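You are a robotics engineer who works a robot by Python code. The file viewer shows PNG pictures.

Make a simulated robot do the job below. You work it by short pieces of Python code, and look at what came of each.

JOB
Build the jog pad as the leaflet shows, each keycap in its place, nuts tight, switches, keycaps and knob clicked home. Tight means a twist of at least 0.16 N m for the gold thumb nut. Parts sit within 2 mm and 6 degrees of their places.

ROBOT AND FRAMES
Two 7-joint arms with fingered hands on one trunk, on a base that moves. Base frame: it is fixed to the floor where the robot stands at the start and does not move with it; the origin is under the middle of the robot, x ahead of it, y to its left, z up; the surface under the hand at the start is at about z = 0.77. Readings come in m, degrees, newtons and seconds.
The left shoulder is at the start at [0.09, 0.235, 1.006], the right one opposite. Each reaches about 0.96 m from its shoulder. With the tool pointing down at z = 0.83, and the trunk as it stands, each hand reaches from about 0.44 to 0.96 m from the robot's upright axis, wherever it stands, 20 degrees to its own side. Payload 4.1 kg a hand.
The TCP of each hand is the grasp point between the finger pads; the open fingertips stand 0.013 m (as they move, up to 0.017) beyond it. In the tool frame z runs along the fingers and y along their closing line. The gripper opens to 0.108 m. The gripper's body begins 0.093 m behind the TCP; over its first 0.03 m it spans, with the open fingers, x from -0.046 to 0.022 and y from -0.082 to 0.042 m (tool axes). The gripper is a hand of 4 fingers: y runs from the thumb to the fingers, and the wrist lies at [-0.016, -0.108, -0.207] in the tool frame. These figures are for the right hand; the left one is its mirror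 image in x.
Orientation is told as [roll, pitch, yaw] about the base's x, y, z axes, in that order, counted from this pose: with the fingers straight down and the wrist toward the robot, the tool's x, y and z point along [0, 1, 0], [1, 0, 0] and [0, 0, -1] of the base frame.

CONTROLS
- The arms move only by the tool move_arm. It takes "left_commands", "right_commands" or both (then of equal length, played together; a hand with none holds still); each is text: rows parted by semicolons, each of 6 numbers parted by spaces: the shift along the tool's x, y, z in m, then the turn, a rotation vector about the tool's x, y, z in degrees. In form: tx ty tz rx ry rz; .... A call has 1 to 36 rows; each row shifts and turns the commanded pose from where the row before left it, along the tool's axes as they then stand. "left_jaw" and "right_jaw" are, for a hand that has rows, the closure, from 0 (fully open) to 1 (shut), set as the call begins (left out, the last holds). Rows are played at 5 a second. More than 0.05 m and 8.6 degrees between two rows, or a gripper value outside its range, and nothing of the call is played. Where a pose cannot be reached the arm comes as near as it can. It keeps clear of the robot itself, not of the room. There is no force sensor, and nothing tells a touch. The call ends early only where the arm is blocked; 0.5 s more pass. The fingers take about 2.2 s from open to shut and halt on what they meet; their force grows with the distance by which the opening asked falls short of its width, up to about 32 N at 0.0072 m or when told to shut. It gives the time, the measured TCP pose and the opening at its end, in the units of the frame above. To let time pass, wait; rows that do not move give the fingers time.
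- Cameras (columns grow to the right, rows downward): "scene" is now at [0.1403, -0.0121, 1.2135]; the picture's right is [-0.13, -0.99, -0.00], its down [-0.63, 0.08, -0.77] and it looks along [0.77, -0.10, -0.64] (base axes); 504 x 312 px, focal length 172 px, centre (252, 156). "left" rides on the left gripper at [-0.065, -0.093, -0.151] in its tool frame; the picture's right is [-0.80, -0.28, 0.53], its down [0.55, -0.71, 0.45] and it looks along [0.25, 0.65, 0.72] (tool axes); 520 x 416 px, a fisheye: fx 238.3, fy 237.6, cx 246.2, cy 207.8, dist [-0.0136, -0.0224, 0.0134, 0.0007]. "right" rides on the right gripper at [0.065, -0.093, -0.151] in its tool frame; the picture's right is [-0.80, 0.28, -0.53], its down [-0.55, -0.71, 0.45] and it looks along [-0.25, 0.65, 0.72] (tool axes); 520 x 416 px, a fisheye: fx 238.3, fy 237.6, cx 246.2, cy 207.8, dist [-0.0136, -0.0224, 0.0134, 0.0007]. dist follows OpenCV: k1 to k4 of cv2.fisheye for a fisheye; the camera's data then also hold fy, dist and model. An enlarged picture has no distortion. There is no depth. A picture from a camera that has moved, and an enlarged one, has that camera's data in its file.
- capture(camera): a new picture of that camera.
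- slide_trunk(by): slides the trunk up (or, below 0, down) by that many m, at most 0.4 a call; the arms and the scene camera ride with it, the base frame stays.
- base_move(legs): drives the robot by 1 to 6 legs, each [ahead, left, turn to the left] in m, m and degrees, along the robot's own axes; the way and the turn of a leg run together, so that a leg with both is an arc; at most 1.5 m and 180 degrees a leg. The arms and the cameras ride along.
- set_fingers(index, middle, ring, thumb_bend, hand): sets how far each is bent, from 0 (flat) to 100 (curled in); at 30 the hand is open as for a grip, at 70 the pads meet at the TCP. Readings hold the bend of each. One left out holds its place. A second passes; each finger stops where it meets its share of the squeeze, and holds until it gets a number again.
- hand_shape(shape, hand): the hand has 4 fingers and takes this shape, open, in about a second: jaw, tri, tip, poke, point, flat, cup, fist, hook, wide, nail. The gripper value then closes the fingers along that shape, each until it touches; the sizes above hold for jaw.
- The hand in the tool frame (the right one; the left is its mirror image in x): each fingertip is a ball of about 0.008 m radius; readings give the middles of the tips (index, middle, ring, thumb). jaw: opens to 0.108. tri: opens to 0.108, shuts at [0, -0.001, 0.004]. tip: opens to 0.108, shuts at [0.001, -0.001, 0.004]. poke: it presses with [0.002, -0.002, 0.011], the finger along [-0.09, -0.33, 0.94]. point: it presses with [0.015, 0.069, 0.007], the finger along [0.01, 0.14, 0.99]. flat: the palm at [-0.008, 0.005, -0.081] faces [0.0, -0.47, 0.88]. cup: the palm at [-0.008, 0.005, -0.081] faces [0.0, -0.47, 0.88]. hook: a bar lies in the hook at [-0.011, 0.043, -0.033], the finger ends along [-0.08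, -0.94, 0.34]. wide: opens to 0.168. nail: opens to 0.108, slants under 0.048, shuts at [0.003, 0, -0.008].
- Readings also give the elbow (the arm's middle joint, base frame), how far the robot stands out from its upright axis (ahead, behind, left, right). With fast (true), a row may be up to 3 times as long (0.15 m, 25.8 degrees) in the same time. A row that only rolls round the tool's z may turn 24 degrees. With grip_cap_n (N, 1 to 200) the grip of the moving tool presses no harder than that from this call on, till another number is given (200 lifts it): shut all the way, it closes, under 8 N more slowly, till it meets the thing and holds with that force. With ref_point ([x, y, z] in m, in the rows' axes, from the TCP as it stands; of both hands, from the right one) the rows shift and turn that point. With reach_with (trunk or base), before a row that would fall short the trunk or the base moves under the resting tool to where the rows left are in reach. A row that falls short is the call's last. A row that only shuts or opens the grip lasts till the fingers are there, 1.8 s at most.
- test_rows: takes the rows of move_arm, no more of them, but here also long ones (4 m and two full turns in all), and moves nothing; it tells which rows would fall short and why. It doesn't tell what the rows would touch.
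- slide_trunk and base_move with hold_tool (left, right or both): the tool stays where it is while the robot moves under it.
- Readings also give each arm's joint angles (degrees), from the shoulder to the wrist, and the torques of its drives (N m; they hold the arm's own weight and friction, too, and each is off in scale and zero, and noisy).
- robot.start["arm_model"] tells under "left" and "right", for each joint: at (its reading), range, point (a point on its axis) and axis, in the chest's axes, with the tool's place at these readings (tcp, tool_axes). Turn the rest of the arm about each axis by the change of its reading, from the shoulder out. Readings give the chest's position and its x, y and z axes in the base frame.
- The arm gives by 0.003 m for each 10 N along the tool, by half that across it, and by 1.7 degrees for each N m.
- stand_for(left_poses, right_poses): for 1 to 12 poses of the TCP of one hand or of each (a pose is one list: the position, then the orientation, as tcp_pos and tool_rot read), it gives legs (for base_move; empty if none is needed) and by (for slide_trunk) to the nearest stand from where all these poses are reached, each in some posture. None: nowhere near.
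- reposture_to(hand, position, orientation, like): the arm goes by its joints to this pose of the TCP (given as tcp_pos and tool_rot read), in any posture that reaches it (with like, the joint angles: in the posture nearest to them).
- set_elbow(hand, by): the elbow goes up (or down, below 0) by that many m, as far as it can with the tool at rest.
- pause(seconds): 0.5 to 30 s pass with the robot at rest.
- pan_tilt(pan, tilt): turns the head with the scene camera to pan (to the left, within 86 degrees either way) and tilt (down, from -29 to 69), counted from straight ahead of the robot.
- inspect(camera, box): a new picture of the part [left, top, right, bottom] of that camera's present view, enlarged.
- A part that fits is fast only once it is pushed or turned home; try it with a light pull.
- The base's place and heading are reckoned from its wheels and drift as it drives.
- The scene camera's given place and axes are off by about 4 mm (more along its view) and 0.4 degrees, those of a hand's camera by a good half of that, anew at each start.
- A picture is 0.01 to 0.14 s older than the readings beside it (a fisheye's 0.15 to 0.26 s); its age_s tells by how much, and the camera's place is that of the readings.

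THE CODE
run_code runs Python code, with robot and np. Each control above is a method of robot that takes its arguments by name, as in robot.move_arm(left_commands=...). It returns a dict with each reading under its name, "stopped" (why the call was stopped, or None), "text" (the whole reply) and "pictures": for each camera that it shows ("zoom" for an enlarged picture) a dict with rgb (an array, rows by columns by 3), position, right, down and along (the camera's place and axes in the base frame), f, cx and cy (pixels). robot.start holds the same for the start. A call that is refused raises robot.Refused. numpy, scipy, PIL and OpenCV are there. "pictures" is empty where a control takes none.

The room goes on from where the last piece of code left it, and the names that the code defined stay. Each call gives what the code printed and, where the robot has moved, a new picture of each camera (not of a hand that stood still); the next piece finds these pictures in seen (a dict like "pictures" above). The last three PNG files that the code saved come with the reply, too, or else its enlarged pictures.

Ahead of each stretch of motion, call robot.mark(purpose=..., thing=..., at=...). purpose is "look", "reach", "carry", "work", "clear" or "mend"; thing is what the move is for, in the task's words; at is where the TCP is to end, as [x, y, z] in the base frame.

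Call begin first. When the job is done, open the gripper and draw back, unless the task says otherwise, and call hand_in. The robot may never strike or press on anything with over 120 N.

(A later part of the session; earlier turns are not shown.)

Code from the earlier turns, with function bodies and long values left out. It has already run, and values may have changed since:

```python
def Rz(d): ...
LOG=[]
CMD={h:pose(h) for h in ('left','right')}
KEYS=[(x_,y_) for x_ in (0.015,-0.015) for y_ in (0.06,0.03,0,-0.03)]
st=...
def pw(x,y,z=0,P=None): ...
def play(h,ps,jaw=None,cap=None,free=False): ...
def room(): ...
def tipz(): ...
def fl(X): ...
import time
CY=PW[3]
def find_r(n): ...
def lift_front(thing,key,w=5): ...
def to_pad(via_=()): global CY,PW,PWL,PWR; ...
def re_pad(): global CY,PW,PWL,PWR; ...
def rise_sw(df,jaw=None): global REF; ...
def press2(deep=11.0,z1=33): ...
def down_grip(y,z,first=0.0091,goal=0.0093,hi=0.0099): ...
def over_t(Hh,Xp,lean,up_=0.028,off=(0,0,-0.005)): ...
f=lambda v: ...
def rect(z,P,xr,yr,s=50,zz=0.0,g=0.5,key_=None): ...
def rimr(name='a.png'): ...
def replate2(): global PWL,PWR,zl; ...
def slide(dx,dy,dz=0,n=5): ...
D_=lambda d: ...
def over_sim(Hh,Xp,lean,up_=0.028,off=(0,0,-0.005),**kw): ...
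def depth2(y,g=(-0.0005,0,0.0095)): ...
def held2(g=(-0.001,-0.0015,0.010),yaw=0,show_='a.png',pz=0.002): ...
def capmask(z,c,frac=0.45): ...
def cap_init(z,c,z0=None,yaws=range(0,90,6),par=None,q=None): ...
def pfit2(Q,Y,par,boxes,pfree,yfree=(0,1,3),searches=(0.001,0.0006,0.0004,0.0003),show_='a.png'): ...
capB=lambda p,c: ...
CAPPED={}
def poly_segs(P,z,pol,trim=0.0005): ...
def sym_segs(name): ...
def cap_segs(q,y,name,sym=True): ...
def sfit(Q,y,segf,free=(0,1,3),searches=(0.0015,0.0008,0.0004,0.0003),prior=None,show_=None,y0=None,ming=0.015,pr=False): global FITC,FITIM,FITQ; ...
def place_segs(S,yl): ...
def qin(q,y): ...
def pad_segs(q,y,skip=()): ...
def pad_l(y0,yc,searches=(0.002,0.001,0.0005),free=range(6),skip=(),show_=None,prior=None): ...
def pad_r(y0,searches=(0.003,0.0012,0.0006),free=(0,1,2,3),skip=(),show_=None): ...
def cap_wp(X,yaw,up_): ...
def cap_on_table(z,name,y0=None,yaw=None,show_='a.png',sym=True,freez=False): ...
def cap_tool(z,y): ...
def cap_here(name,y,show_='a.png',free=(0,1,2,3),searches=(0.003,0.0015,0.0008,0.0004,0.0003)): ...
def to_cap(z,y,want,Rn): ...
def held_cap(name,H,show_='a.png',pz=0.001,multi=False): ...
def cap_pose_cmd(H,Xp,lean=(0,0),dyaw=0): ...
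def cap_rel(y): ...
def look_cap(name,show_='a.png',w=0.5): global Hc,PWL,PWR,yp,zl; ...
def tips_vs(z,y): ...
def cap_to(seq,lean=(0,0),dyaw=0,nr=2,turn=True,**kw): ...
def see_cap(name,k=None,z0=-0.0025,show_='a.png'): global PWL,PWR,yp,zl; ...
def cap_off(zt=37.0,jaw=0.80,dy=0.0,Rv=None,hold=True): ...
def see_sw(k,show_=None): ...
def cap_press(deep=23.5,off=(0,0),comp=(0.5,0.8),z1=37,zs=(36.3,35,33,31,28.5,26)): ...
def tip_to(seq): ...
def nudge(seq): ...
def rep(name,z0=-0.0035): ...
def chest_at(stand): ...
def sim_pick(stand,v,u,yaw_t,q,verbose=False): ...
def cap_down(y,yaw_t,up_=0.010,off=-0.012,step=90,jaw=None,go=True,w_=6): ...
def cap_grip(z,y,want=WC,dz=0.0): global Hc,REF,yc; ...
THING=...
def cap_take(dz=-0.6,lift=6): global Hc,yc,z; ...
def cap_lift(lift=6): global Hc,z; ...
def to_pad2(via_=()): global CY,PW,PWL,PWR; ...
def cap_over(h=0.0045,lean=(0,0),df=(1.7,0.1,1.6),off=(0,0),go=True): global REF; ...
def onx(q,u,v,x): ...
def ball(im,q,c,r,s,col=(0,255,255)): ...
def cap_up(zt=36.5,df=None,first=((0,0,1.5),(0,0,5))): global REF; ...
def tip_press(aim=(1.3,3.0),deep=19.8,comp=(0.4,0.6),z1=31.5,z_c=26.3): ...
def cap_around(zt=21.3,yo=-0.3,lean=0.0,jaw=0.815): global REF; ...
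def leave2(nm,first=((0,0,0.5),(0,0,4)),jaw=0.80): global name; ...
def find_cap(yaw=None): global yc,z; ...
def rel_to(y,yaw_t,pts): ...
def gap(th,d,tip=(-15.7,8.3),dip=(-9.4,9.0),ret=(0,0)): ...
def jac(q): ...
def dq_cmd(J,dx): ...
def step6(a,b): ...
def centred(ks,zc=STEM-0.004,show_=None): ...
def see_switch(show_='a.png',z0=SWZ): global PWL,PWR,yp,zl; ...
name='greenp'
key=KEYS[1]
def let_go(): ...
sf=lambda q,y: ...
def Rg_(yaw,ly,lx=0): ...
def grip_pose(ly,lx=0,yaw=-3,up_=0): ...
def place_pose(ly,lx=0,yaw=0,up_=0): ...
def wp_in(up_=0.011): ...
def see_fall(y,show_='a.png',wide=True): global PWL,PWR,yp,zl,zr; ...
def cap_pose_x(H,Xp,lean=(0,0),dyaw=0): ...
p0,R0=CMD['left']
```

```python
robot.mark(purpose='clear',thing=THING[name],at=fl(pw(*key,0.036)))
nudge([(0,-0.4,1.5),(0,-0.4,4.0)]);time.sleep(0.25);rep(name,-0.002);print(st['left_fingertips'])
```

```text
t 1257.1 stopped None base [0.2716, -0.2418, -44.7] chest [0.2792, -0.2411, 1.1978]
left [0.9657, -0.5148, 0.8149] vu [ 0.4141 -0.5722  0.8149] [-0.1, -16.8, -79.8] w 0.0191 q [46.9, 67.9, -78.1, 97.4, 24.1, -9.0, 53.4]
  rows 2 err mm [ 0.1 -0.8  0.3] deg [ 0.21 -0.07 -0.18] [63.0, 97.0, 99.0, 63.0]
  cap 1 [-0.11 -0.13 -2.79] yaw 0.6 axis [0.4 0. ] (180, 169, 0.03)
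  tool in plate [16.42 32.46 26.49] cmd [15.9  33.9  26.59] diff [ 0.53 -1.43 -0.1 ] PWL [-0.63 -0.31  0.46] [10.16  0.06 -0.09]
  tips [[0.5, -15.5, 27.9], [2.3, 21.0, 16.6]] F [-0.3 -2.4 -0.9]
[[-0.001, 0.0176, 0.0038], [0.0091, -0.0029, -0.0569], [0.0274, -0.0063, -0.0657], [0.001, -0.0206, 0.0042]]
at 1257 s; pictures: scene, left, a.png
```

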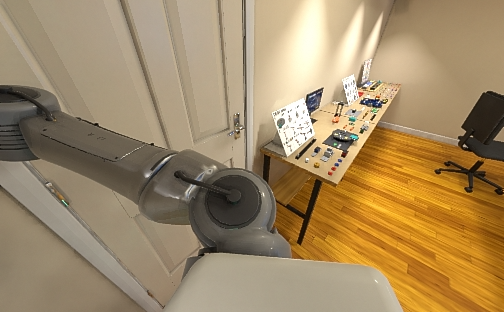

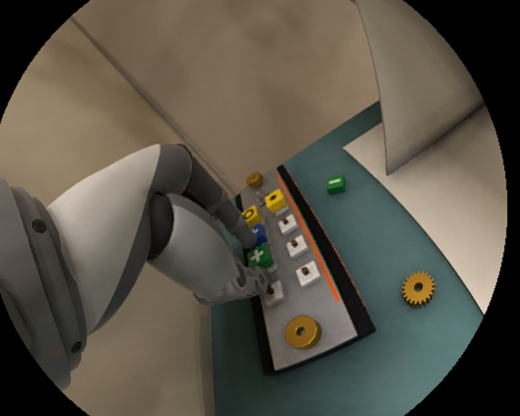

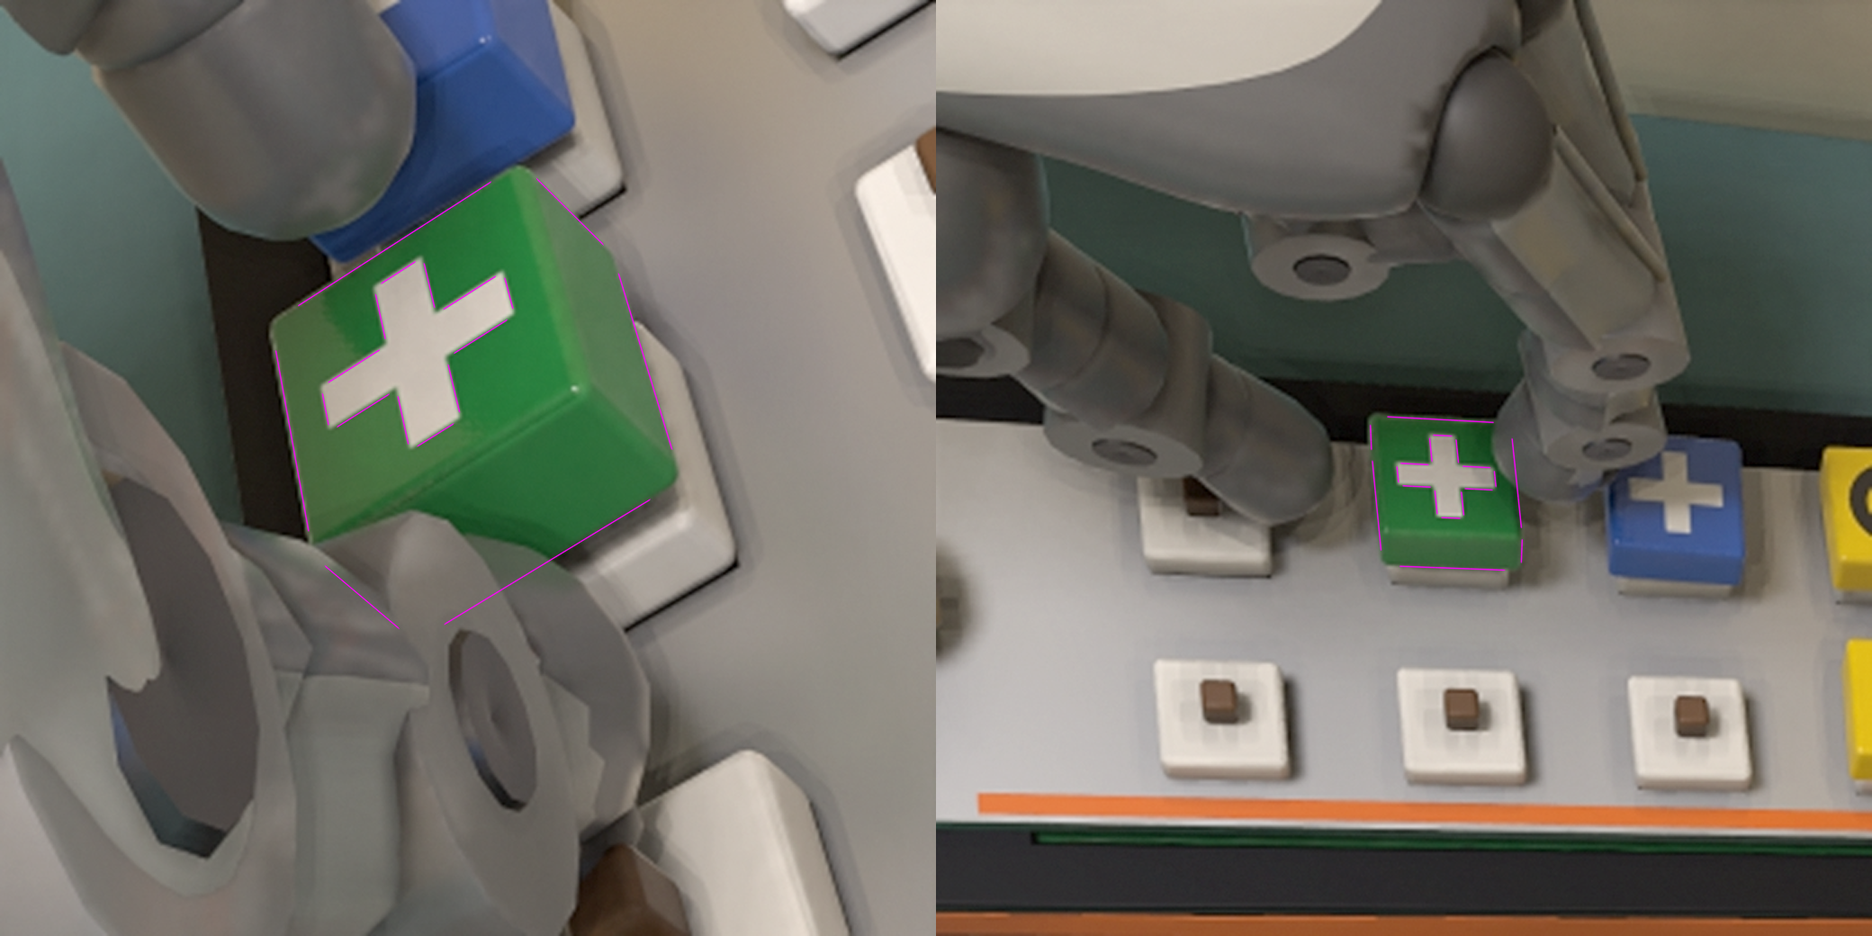

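```python
cap_up(df=np.array([0.4,-1.8,0.5]),first=((0,0,2.5),));print(room());centred([0,2],show_='b.png')
```

```text
t 1258.6 stopped None base [0.2716, -0.2418, -44.7] chest [0.2785, -0.2431, 1.1961]
left [0.9675, -0.5096, 0.8255] vu [ 0.4166 -0.5673  0.8255] [0.2, 0.0, -79.6] w 0.0195 q [80.9, 65.9, -117.1, 98.9, 47.1, -10.6, 52.3]
  rows 5 err mm [ 1.3 -1.8  1.5] deg [ 0.04 -0.2   0.12] [63.0, 93.0, 95.0, 63.0]
t 1260.1 stopped None base [0.2716, -0.2418, -44.7] chest [0.2784, -0.2435, 1.196]
left [0.9668, -0.509, 0.8246] vu [ 0.416  -0.5666  0.8246] [0.2, 0.0, -79.7] w 0.0003 q [80.9, 65.9, -117.1, 98.9, 47.2, -10.6, 52.3]
   [70.0, 94.0, 96.0, 70.0] [[-0.0022, 0.0028, 0.0039], [0.0098, -0.0041, -0.0537], [0.0266, -0.0073, -0.0617], [-0.0007, -0.0068, 0.0028]]
  cap 1 [-0.08 -0.17 -2.93] yaw 0.6 axis [0.7 0.2] (133, 122, 0.025)
  tool in plate [18.62 37.79 36.72] cmd [17.6 39.8 36. ] diff [ 1.02 -2.01  0.72] PWL [-0.44 -0.75 -1.5 ] [10.16 -0.29 -0.06]
  tips [[1.4, 5.0, 32.8], [2.9, 14.6, 33.9]] F [0. 0. 0.]
(0.028, 'back')
0 switch [ 0.34 -0.35] yaw 0.1 (64, 64) | [0.62 0.08] yaw 0.3 (64, 56)
2 bluep [0.03 0.04] yaw -2.0 (76, 71) | [ 0.05 -0.03] yaw -2.2 (96, 92)
at 1260 s; pictures: scene, left, a.png, b.png
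```

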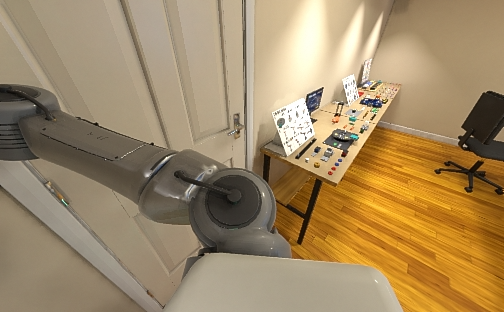

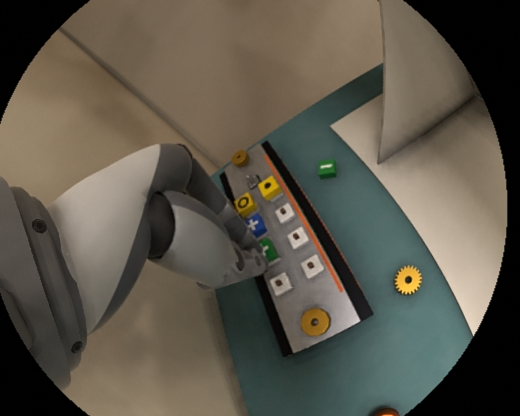

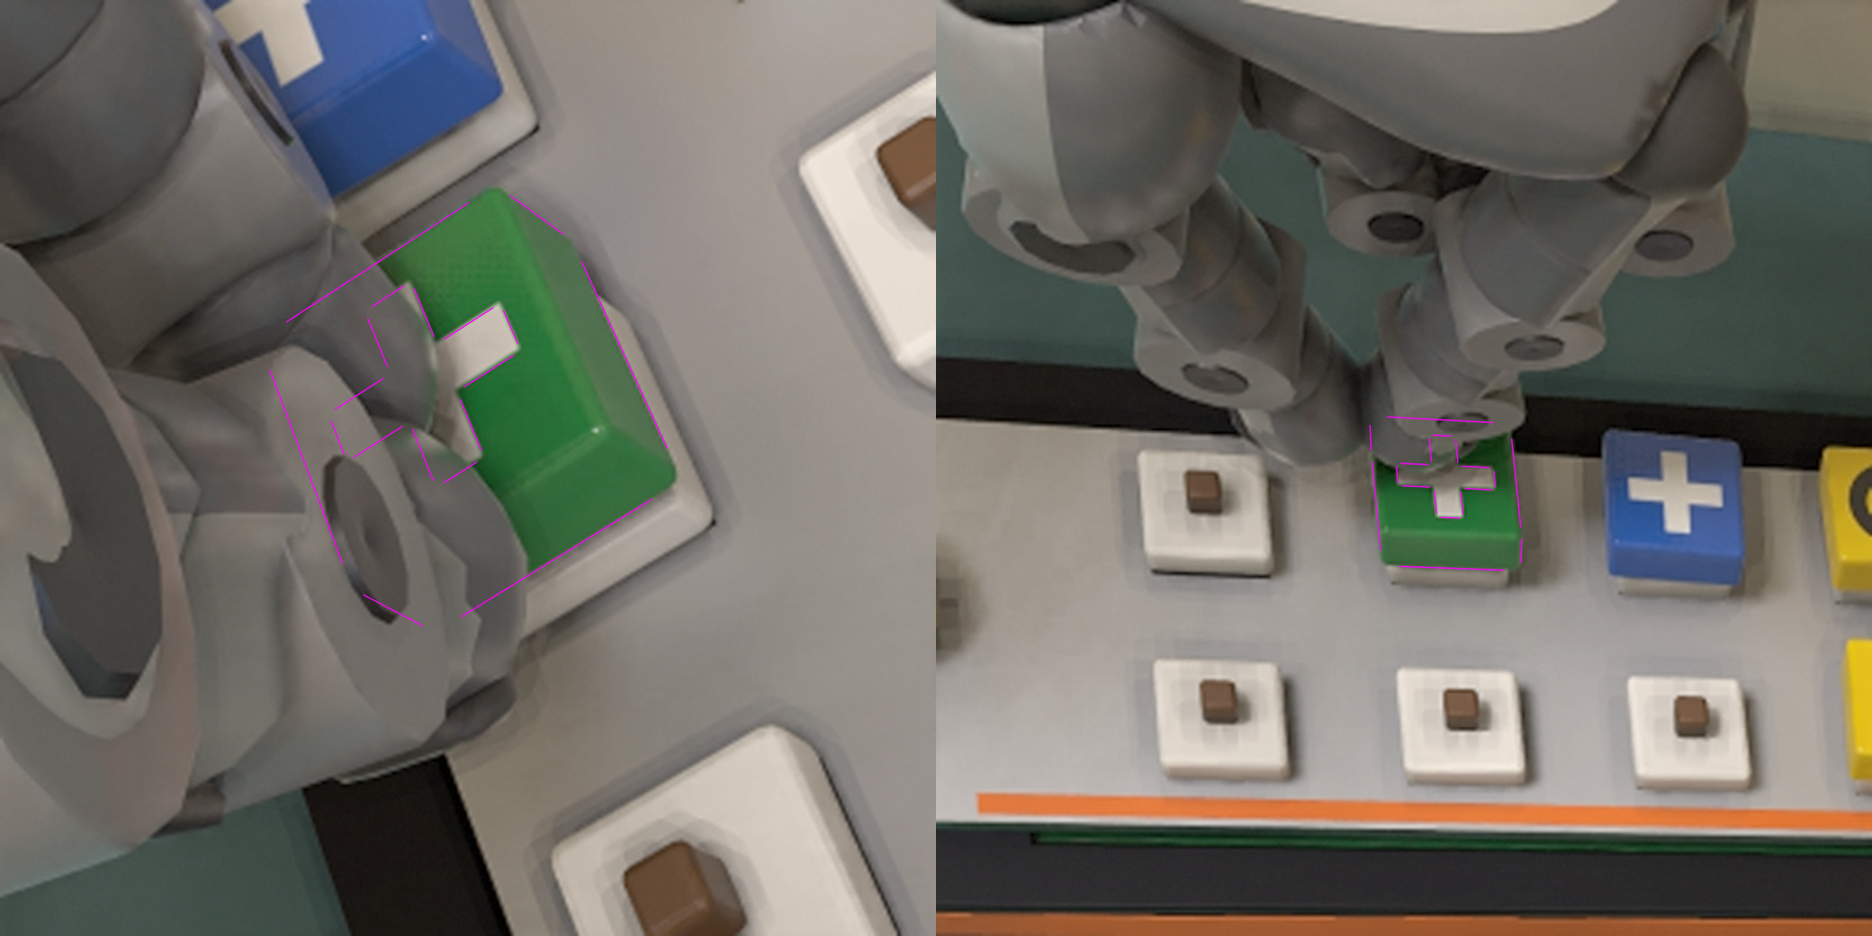

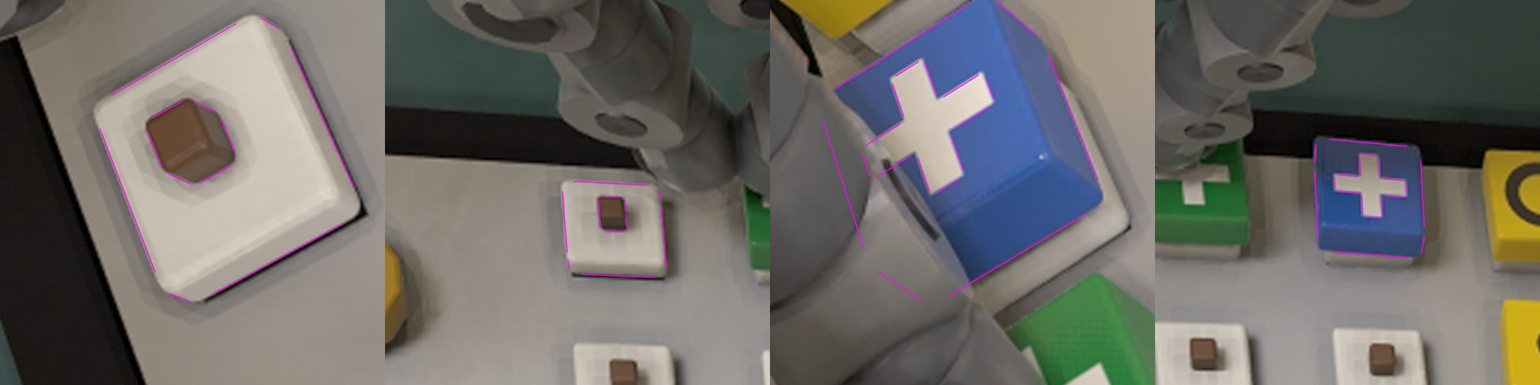

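```python
r=robot.capture(camera='left');print(r.get('left_fingertips'),r.get('left_bend'))
key=KEYS[0];see_switch(z0=0.0012);key=KEYS[1];rep(name,-0.0025)
for s_ in LOG[-400:]:
    pass
```

```text
None None
  switch [-0.01  0.05  1.66] yaw 0.2 axis [ 0.3 -0.1] (134, 119, 0.037) | as seated [ 0.37 -0.41] 0.1 (64, 64, 0.034)
  tool in plate [18.52 37.71 36.72] cmd [17.6 39.8 36. ] diff [ 0.92 -2.09  0.72] PWL [-0.45 -0.69 -1.41] [10.14 -0.14 -0.11]
  tips [[1.3, -25.1, 32.8], [2.8, -15.5, 33.9]] F [0. 0. 0.]
  cap 1 [-0.08 -0.17 -2.93] yaw 0.5 axis [0.7 0.2] (133, 123, 0.029)
  tool in plate [18.59 37.79 36.71] cmd [17.6 39.8 36. ] diff [ 0.99 -2.01  0.71] PWL [-0.44 -0.74 -1.48] [10.16 -0.25 -0.05]
  tips [[1.4, 5.0, 32.8], [2.9, 14.6, 33.9]] F [0. 0. 0.]
at 1260 s; pictures: a.png
```

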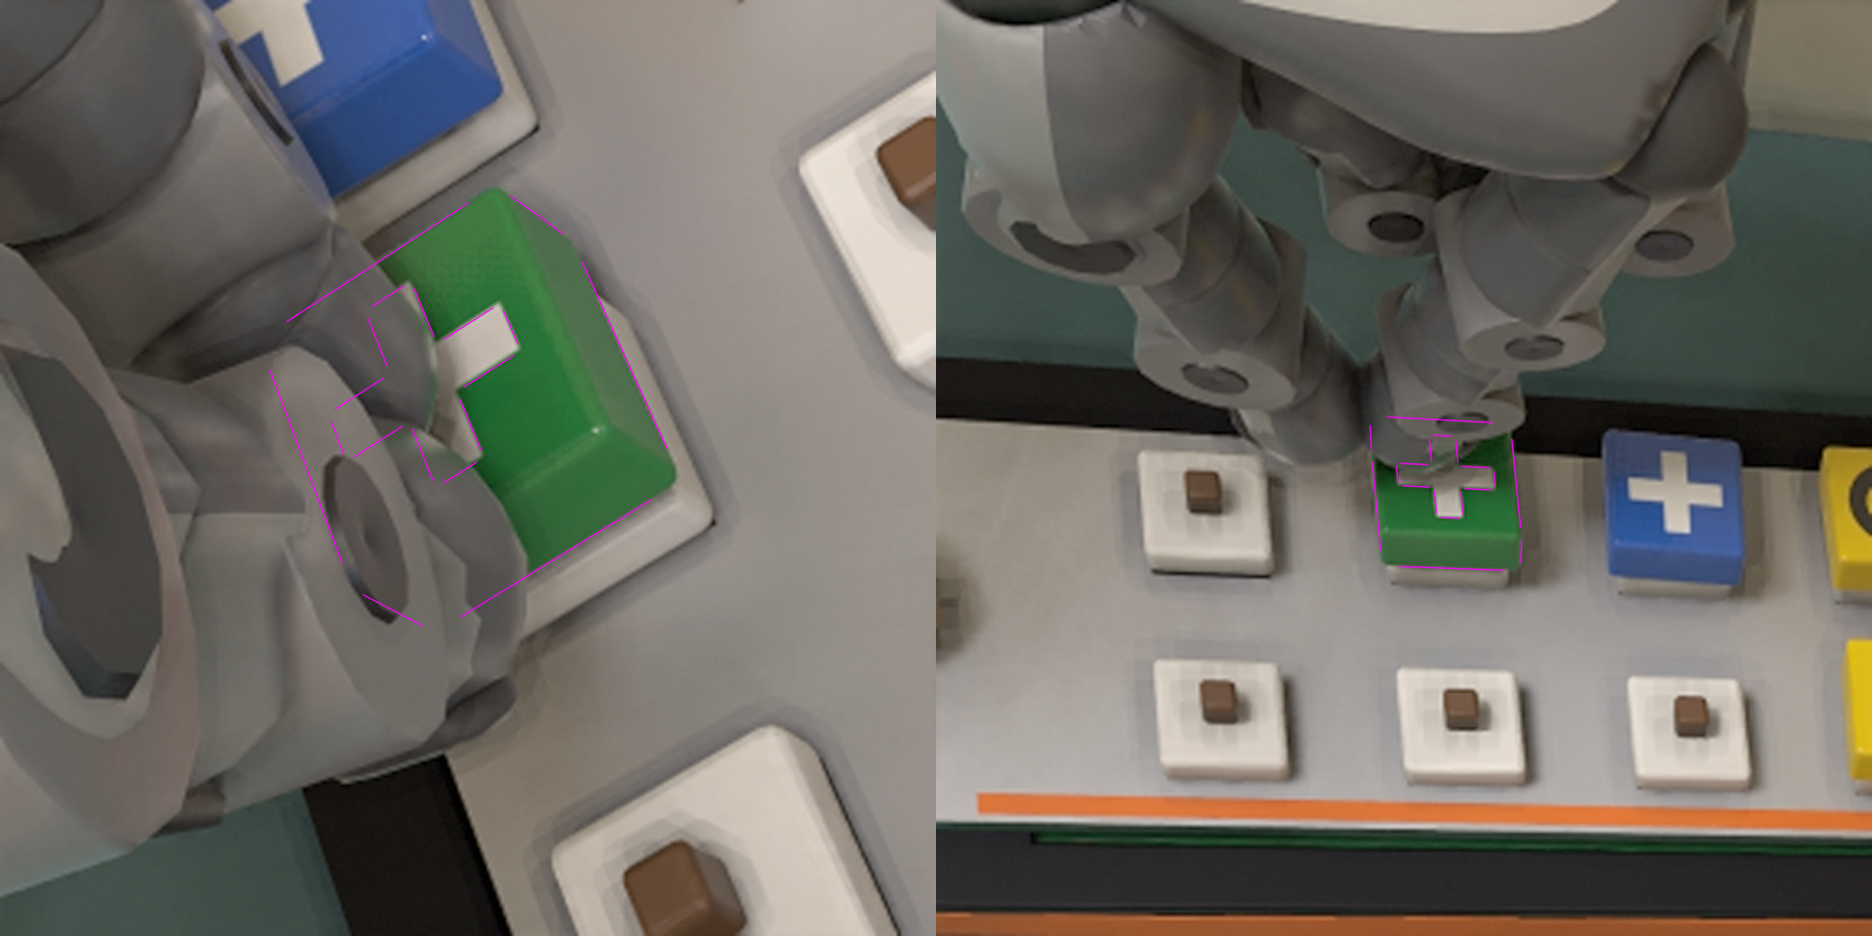

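```python
for i,s_ in enumerate(LOG):
    if s_.get('clock',0)>1000 and 'left_width' in s_ and s_['left_width']<0.0105:
        print(i,s_['clock'],s_['left_width'],np.round(np.array(s_['left_fingertips'])[[0,3]]*1000,1).tolist(),s_['left_tcp_pos'][2],s_['left_bend'])
```

```text
508 1000.2 0.0097 [[-1.0, 13.2, 5.2], [-0.6, -14.3, 2.7]] 0.8746 [65.0, 99.0, 100.0, 66.0]
509 1003.5 0.0097 [[-1.0, 13.2, 5.2], [-0.6, -14.3, 2.7]] 0.8737 [65.0, 99.0, 100.0, 66.0]
510 1005.6 0.0097 [[-1.0, 13.2, 5.2], [-0.6, -14.3, 2.7]] 0.8043 [65.0, 99.0, 100.0, 66.0]
511 1007.1 0.0097 [[-1.0, 13.2, 5.2], [-0.6, -14.3, 2.7]] 0.8024 [65.0, 99.0, 100.0, 66.0]
512 1008.1 0.0097 [[-1.0, 13.2, 5.2], [-0.6, -14.3, 2.7]] 0.8009 [65.0, 99.0, 100.0, 66.0]
513 1008.8 0.0097 [[-1.0, 13.2, 5.2], [-0.6, -14.3, 2.7]] 0.801 [65.0, 99.0, 100.0, 66.0]
514 1009.7 0.0098 [[-1.0, 13.2, 5.2], [-0.6, -14.3, 2.7]] 0.8 [65.0, 99.0, 100.0, 66.0]
515 1010.3 0.0098 [[-1.0, 13.2, 5.2], [-0.6, -14.3, 2.7]] 0.7999 [65.0, 99.0, 100.0, 66.0]
516 1011.0 0.0098 [[-1.0, 13.2, 5.2], [-0.6, -14.3, 2.7]] 0.7998 [65.0, 99.0, 100.0, 66.0]
519 1018.0 0.0 [[-1.8, 4.6, 3.9], [-1.1, -5.1, 1.5]] 0.8206 [70.0, 100.0, 100.0, 72.0]
520 1021.3 0.0 [[-1.8, 4.6, 3.9], [-1.1, -5.1, 1.5]] 0.819 [70.0, 100.0, 100.0, 72.0]
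526 1032.0 0.0 [[-2.9, 6.2, -6.9], [-3.5, -6.2, -8.7]] 0.8072 [74.0, 94.0, 96.0, 29.0]
527 1033.5 0.0 [[-2.9, 6.2, -6.9], [-3.5, -5.7, -8.9]] 0.8358 [73.0, 97.0, 99.0, 28.0]
533 1040.6 0.0101 [[-0.9, 14.0, 4.4], [0.5, -15.6, 2.9]] 0.7843 [63.0, 95.0, 97.0, 65.0]
534 1042.5 0.0102 [[0.5, 13.8, 5.5], [0.0, -16.1, 4.2]] 0.7833 [64.0, 97.0, 99.0, 66.0]
547 1061.0 0.0001 [[-2.6, 3.1, 4.4], [-2.2, -6.3, 2.9]] 0.8165 [70.0, 100.0, 100.0, 72.0]
548 1062.3 0.0001 [[-3.0, 3.6, 4.8], [-2.9, -5.2, 3.0]] 0.823 [70.0, 100.0, 100.0, 72.0]
549 1064.0 0.0001 [[-2.1, 2.5, 4.2], [-1.9, -5.7, 3.3]] 0.8149 [70.0, 100.0, 100.0, 72.0]
550 1065.1 0.0001 [[-2.1, 2.5, 4.2], [-2.0, -5.3, 2.6]] 0.815 [70.0, 100.0, 100.0, 72.0]
551 1066.6 0.0001 [[-2.7, 4.0, 3.7], [-2.0, -5.3, 2.6]] 0.8233 [70.0, 100.0, 100.0, 72.0]
552 1068.3 0.0001 [[-2.1, 2.9, 4.6], [-0.6, -6.2, 2.3]] 0.8164 [70.0, 100.0, 100.0, 72.0]
553 1069.6 0.0001 [[-2.4, 3.6, 4.9], [-2.8, -5.7, 3.1]] 0.8219 [70.0, 100.0, 100.0, 73.0]
559 1080.0 0.0002 [[-1.0, 6.7, 4.8], [-1.5, -1.4, 2.2]] 0.8241 [69.0, 100.0, 100.0, 72.0]
560 1081.5 0.0002 [[-2.1, 6.9, 5.0], [-1.8, -1.7, 2.4]] 0.8172 [69.0, 100.0, 100.0, 71.0]
561 1082.6 0.0002 [[-2.6, 6.7, 4.2], [-1.8, -1.7, 2.4]] 0.8169 [70.0, 100.0, 100.0, 71.0]
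562 1084.9 0.0002 [[-2.0, 6.3, 4.9], [-1.7, -1.4, 2.6]] 0.8232 [69.0, 100.0, 100.0, 72.0]
583 1117.6 0.0 [[-2.0, 5.3, 4.9], [-2.0, -4.9, 3.1]] 0.824 [69.0, 95.0, 96.0, 70.0]
584 1128.3 0.0 [[-2.0, 5.3, 4.9], [-2.0, -4.9, 3.1]] 0.8228 [69.0, 99.0, 100.0, 70.0]
608 1170.1 0.0 [[-1.8, 5.9, 5.4], [-1.1, -6.3, 3.3]] 0.8226 [69.0, 93.0, 95.0, 70.0]
609 1173.0 0.0 [[-2.4, 3.8, 4.6], [-2.1, -4.8, 2.6]] 0.8244 [69.0, 100.0, 100.0, 70.0]
610 1183.3 0.0 [[-2.4, 3.8, 4.6], [-2.1, -4.8, 2.6]] 0.8232 [69.0, 100.0, 100.0, 71.0]
613 1203.4 0.0 [[-1.9, 6.2, 5.7], [-1.2, -8.0, 3.1]] 0.8046 [67.0, 95.0, 97.0, 70.0]
614 1204.5 0.0 [[-2.3, 1.8, 4.3], [-1.2, -8.0, 3.1]] 0.8073 [70.0, 95.0, 98.0, 71.0]
633 1240.6 0.0094 [[-2.6, 7.6, 1.8], [0.0, -7.9, 0.5]] 0.8236 [71.0, 95.0, 97.0, 68.0]
634 1242.2 0.0 [[-1.9, 5.6, 4.8], [-2.3, -2.8, 3.4]] 0.8232 [70.0, 100.0, 100.0, 70.0]
643 1260.1 0.0003 [[-2.2, 2.8, 3.9], [-0.7, -6.8, 2.8]] 0.8246 [70.0, 94.0, 96.0, 70.0]
at 1260 s; pictures: none, as the robot has not moved
```

```python
robot.mark(purpose='work',thing=THING[name],at=fl(pw(*key,0.024)))
tip_press(aim=(1.3,3.0),deep=18.4);rep(name);CAPPED[1]='greenp';centred([1,2])
```

```text
t 1263.0 stopped None base [0.2716, -0.2418, -44.7] chest [0.2784, -0.2435, 1.196]
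left [0.9672, -0.511, 0.823] vu [ 0.4161 -0.5686  0.823 ] [0.1, 0.2, -79.8] w 0.0003 q [81.3, 65.4, -117.7, 98.6, 48.1, -10.6, 51.9]
  rows 12 err mm [ 0.7 -1.2  0.3] deg [ 0.21 -0.06 -0.08] [70.0, 100.0, 100.0, 72.0]
  cap 1 [ 0.    0.06 -4.03] yaw 0.6 axis [ 0.7 -0.2] (127, 114, 0.036)
  tool in plate [18.21 36.53 35.65] cmd [17.5 37.8 34.7] diff [ 0.71 -1.27  0.95] PWL [0.42 0.5  0.55] [10.19 -0.1   0.01]
  tips [[1.0, 2.1, 32.1], [0.6, 12.0, 32.3]] F [0.5 2.  2.2]
1 greenp [0.03 0.07] yaw 0.9 (54, 47) | [0.1  0.01] yaw 0.8 (69, 65)
2 bluep [0.02 0.05] yaw -2.0 (69, 66) | [ 0.05 -0.03] yaw -2.3 (96, 94)
at 1263 s; pictures: scene, a.png
```

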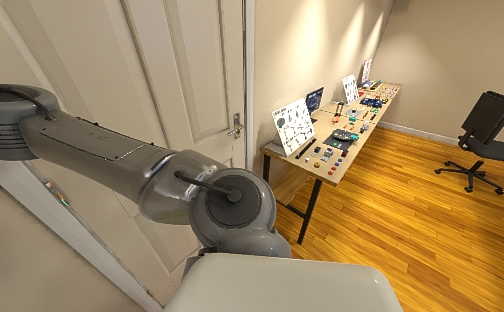

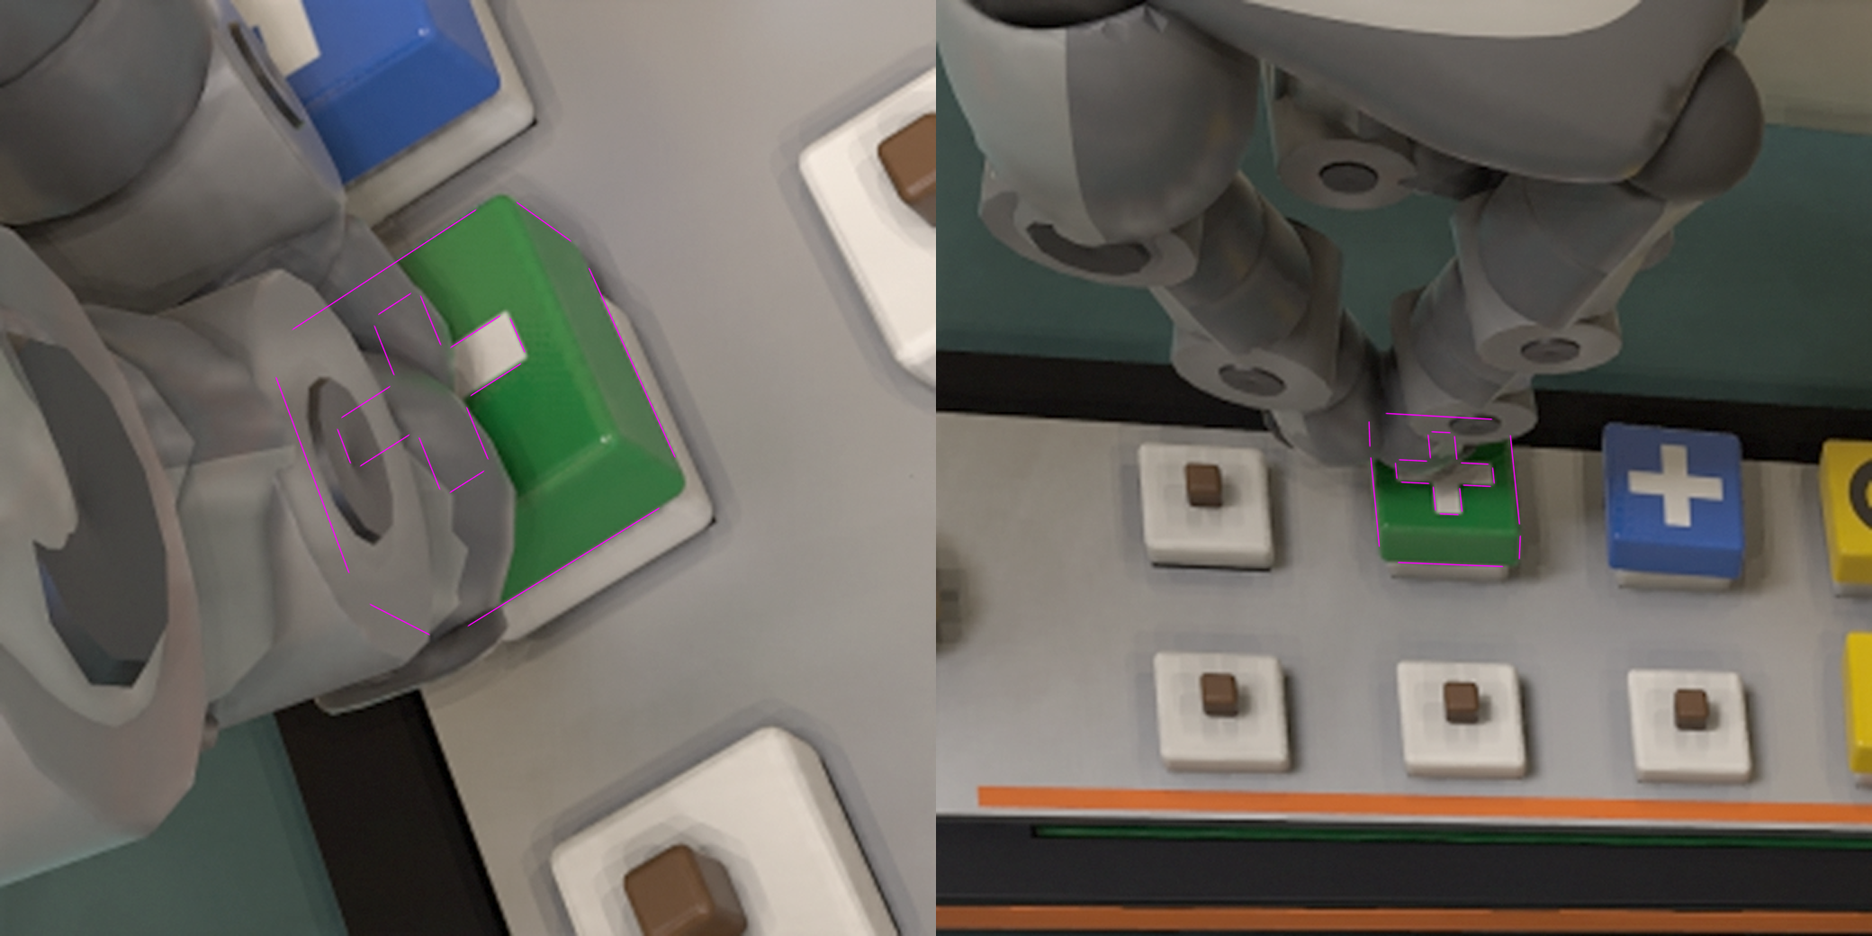

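```python
key=KEYS[0];robot.mark(purpose='mend',thing='switch',at=fl(pw(*key,0.016)))
tip_to([(1.1,-22,31.8),(1.2,-10,30.8),(1.3,-0.5,28.5),(1.3,3.0,25.5),(1.3,3.2,24)]);REF=[LOG[-1]];time.sleep(0.4);see_switch(z0=0.0015);print(room())
```

```text
t 1264.5 stopped None base [0.2716, -0.2418, -44.7] chest [0.2783, -0.2433, 1.196]
left [0.9601, -0.4801, 0.8146] vu [ 0.4133 -0.537   0.8146] [0.1, 0.2, -79.8] w 0.0003 q [77.2, 69.5, -114.6, 101.9, 43.7, -11.6, 52.2]
  rows 5 err mm [-1.1 -0.9 -0. ] deg [ 0.21 -0.06 -0.08] [70.0, 100.0, 100.0, 72.0]
  switch [0.05 0.03 1.68] yaw -0.2 axis [-0.2  0.2] (109, 82, 0.058) | as seated [ 0.36 -0.64] -0.1 (46, 35, 0.056)
  tool in plate [18.04 67.95 27.66] cmd [17.8 68.9 26.6] diff [ 0.24 -0.95  1.06] PWL [-0.94  0.6   0.38] [10.21  0.   -0.11]
  tips [[0.9, 3.6, 24.1], [0.4, 13.5, 24.3]] F [0. 0. 0.]
(0.03, 'back')
at 1265 s; pictures: scene, left, a.png
```

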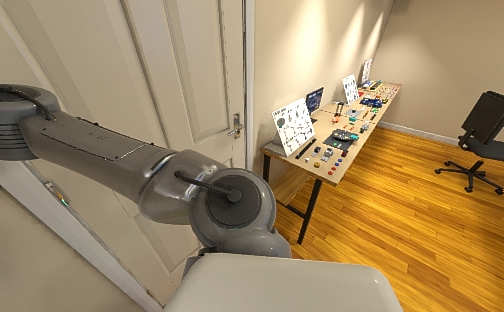

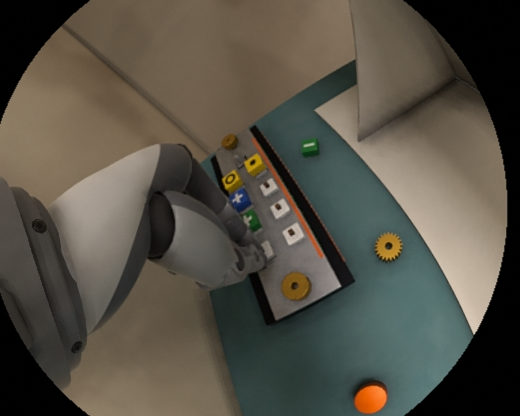

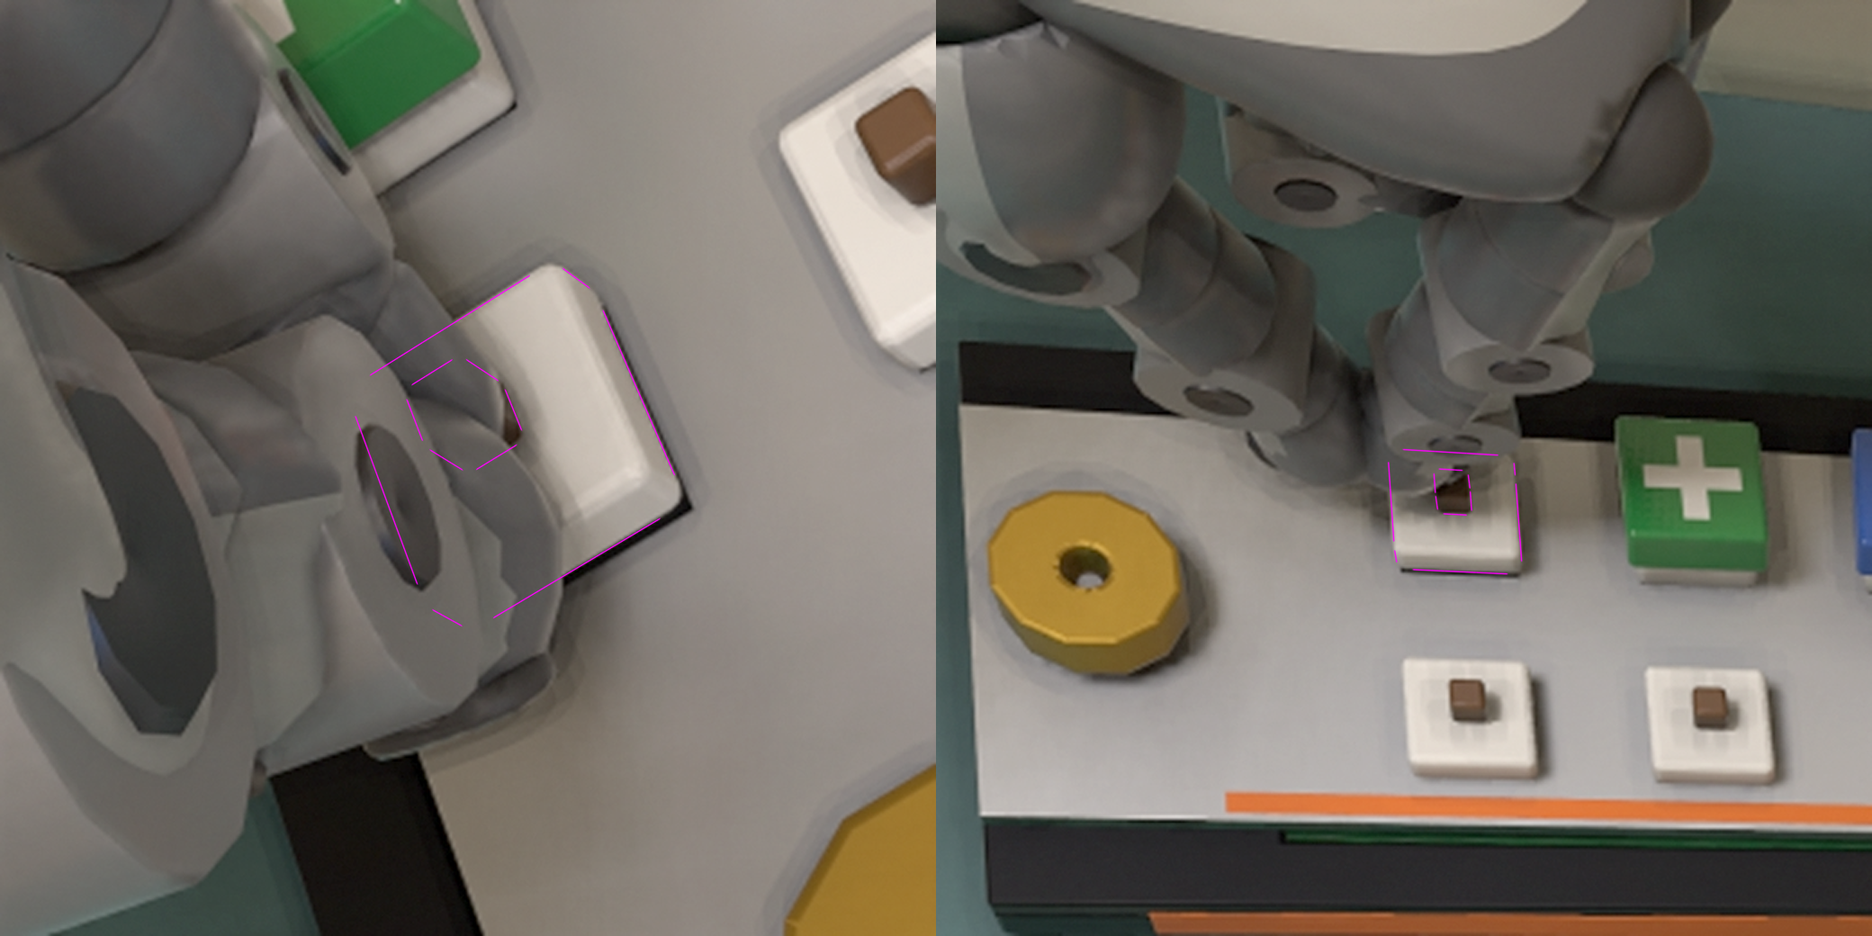

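```python
def sw_press(aim=(0.9,2.0),deep=11.2,z_c=20.0,comp=(0.4,0.6),z1=25.5):
    t0=tipz()[0]-np.r_[key,0]*1000;a=np.array(aim);zz=[23,21.3,19.2,16.8,14.2,deep,deep,15.5,18.5,21.5,z1]
    tip_to([np.r_[(t0[:2]+(a-t0[:2])*min(1,(i+1)/2))+np.array(comp)*max(0,z_c-z_)/6.5,z_] for i,z_ in enumerate(zz)])
sw_press();time.sleep(0.4);see_switch();centred([0,1,4],show_='b.png')
```

```text
t 1267.2 stopped None base [0.2716, -0.2418, -44.7] chest [0.2782, -0.2434, 1.196]
left [0.9606, -0.4833, 0.816] vu [ 0.4133 -0.5403  0.816 ] [0.1, 0.2, -79.8] w 0.0003 q [77.5, 69.3, -114.6, 101.8, 44.3, -11.6, 51.9]
  rows 11 err mm [-0.9 -2.5 -0. ] deg [ 0.21 -0.06 -0.08] [70.0, 100.0, 100.0, 72.0]
  switch [-0.01  0.05  0.45] yaw -0.2 axis [ 1.4 -0.1] (105, 70, 0.044) | as seated [0.04 0.06] 0.3 (46, 37, 0.027)
  tool in plate [18.32 65.57 28.54] cmd [17.8 67.3 28. ] diff [ 0.52 -1.73  0.54] PWL [-0.65  1.12 -0.73] [10.2  -0.14 -0.08]
  tips [[1.1, 1.2, 25.0], [0.7, 11.1, 25.2]] F [0.7 2.4 2.7]
0 switch [0.04 0.06] yaw 0.2 (48, 36) | [0.89 0.06] yaw -0.2 (54, 33)
1 greenp [-0.01  0.03] yaw 0.8 (61, 59) | [0.12 0.03] yaw 0.7 (96, 92)
4 switch [-0.    0.06] yaw 0.2 (64, 62) | [-0.18  0.09] yaw 0.5 (52, 43)
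at 1267 s; pictures: scene, a.png, b.png
```

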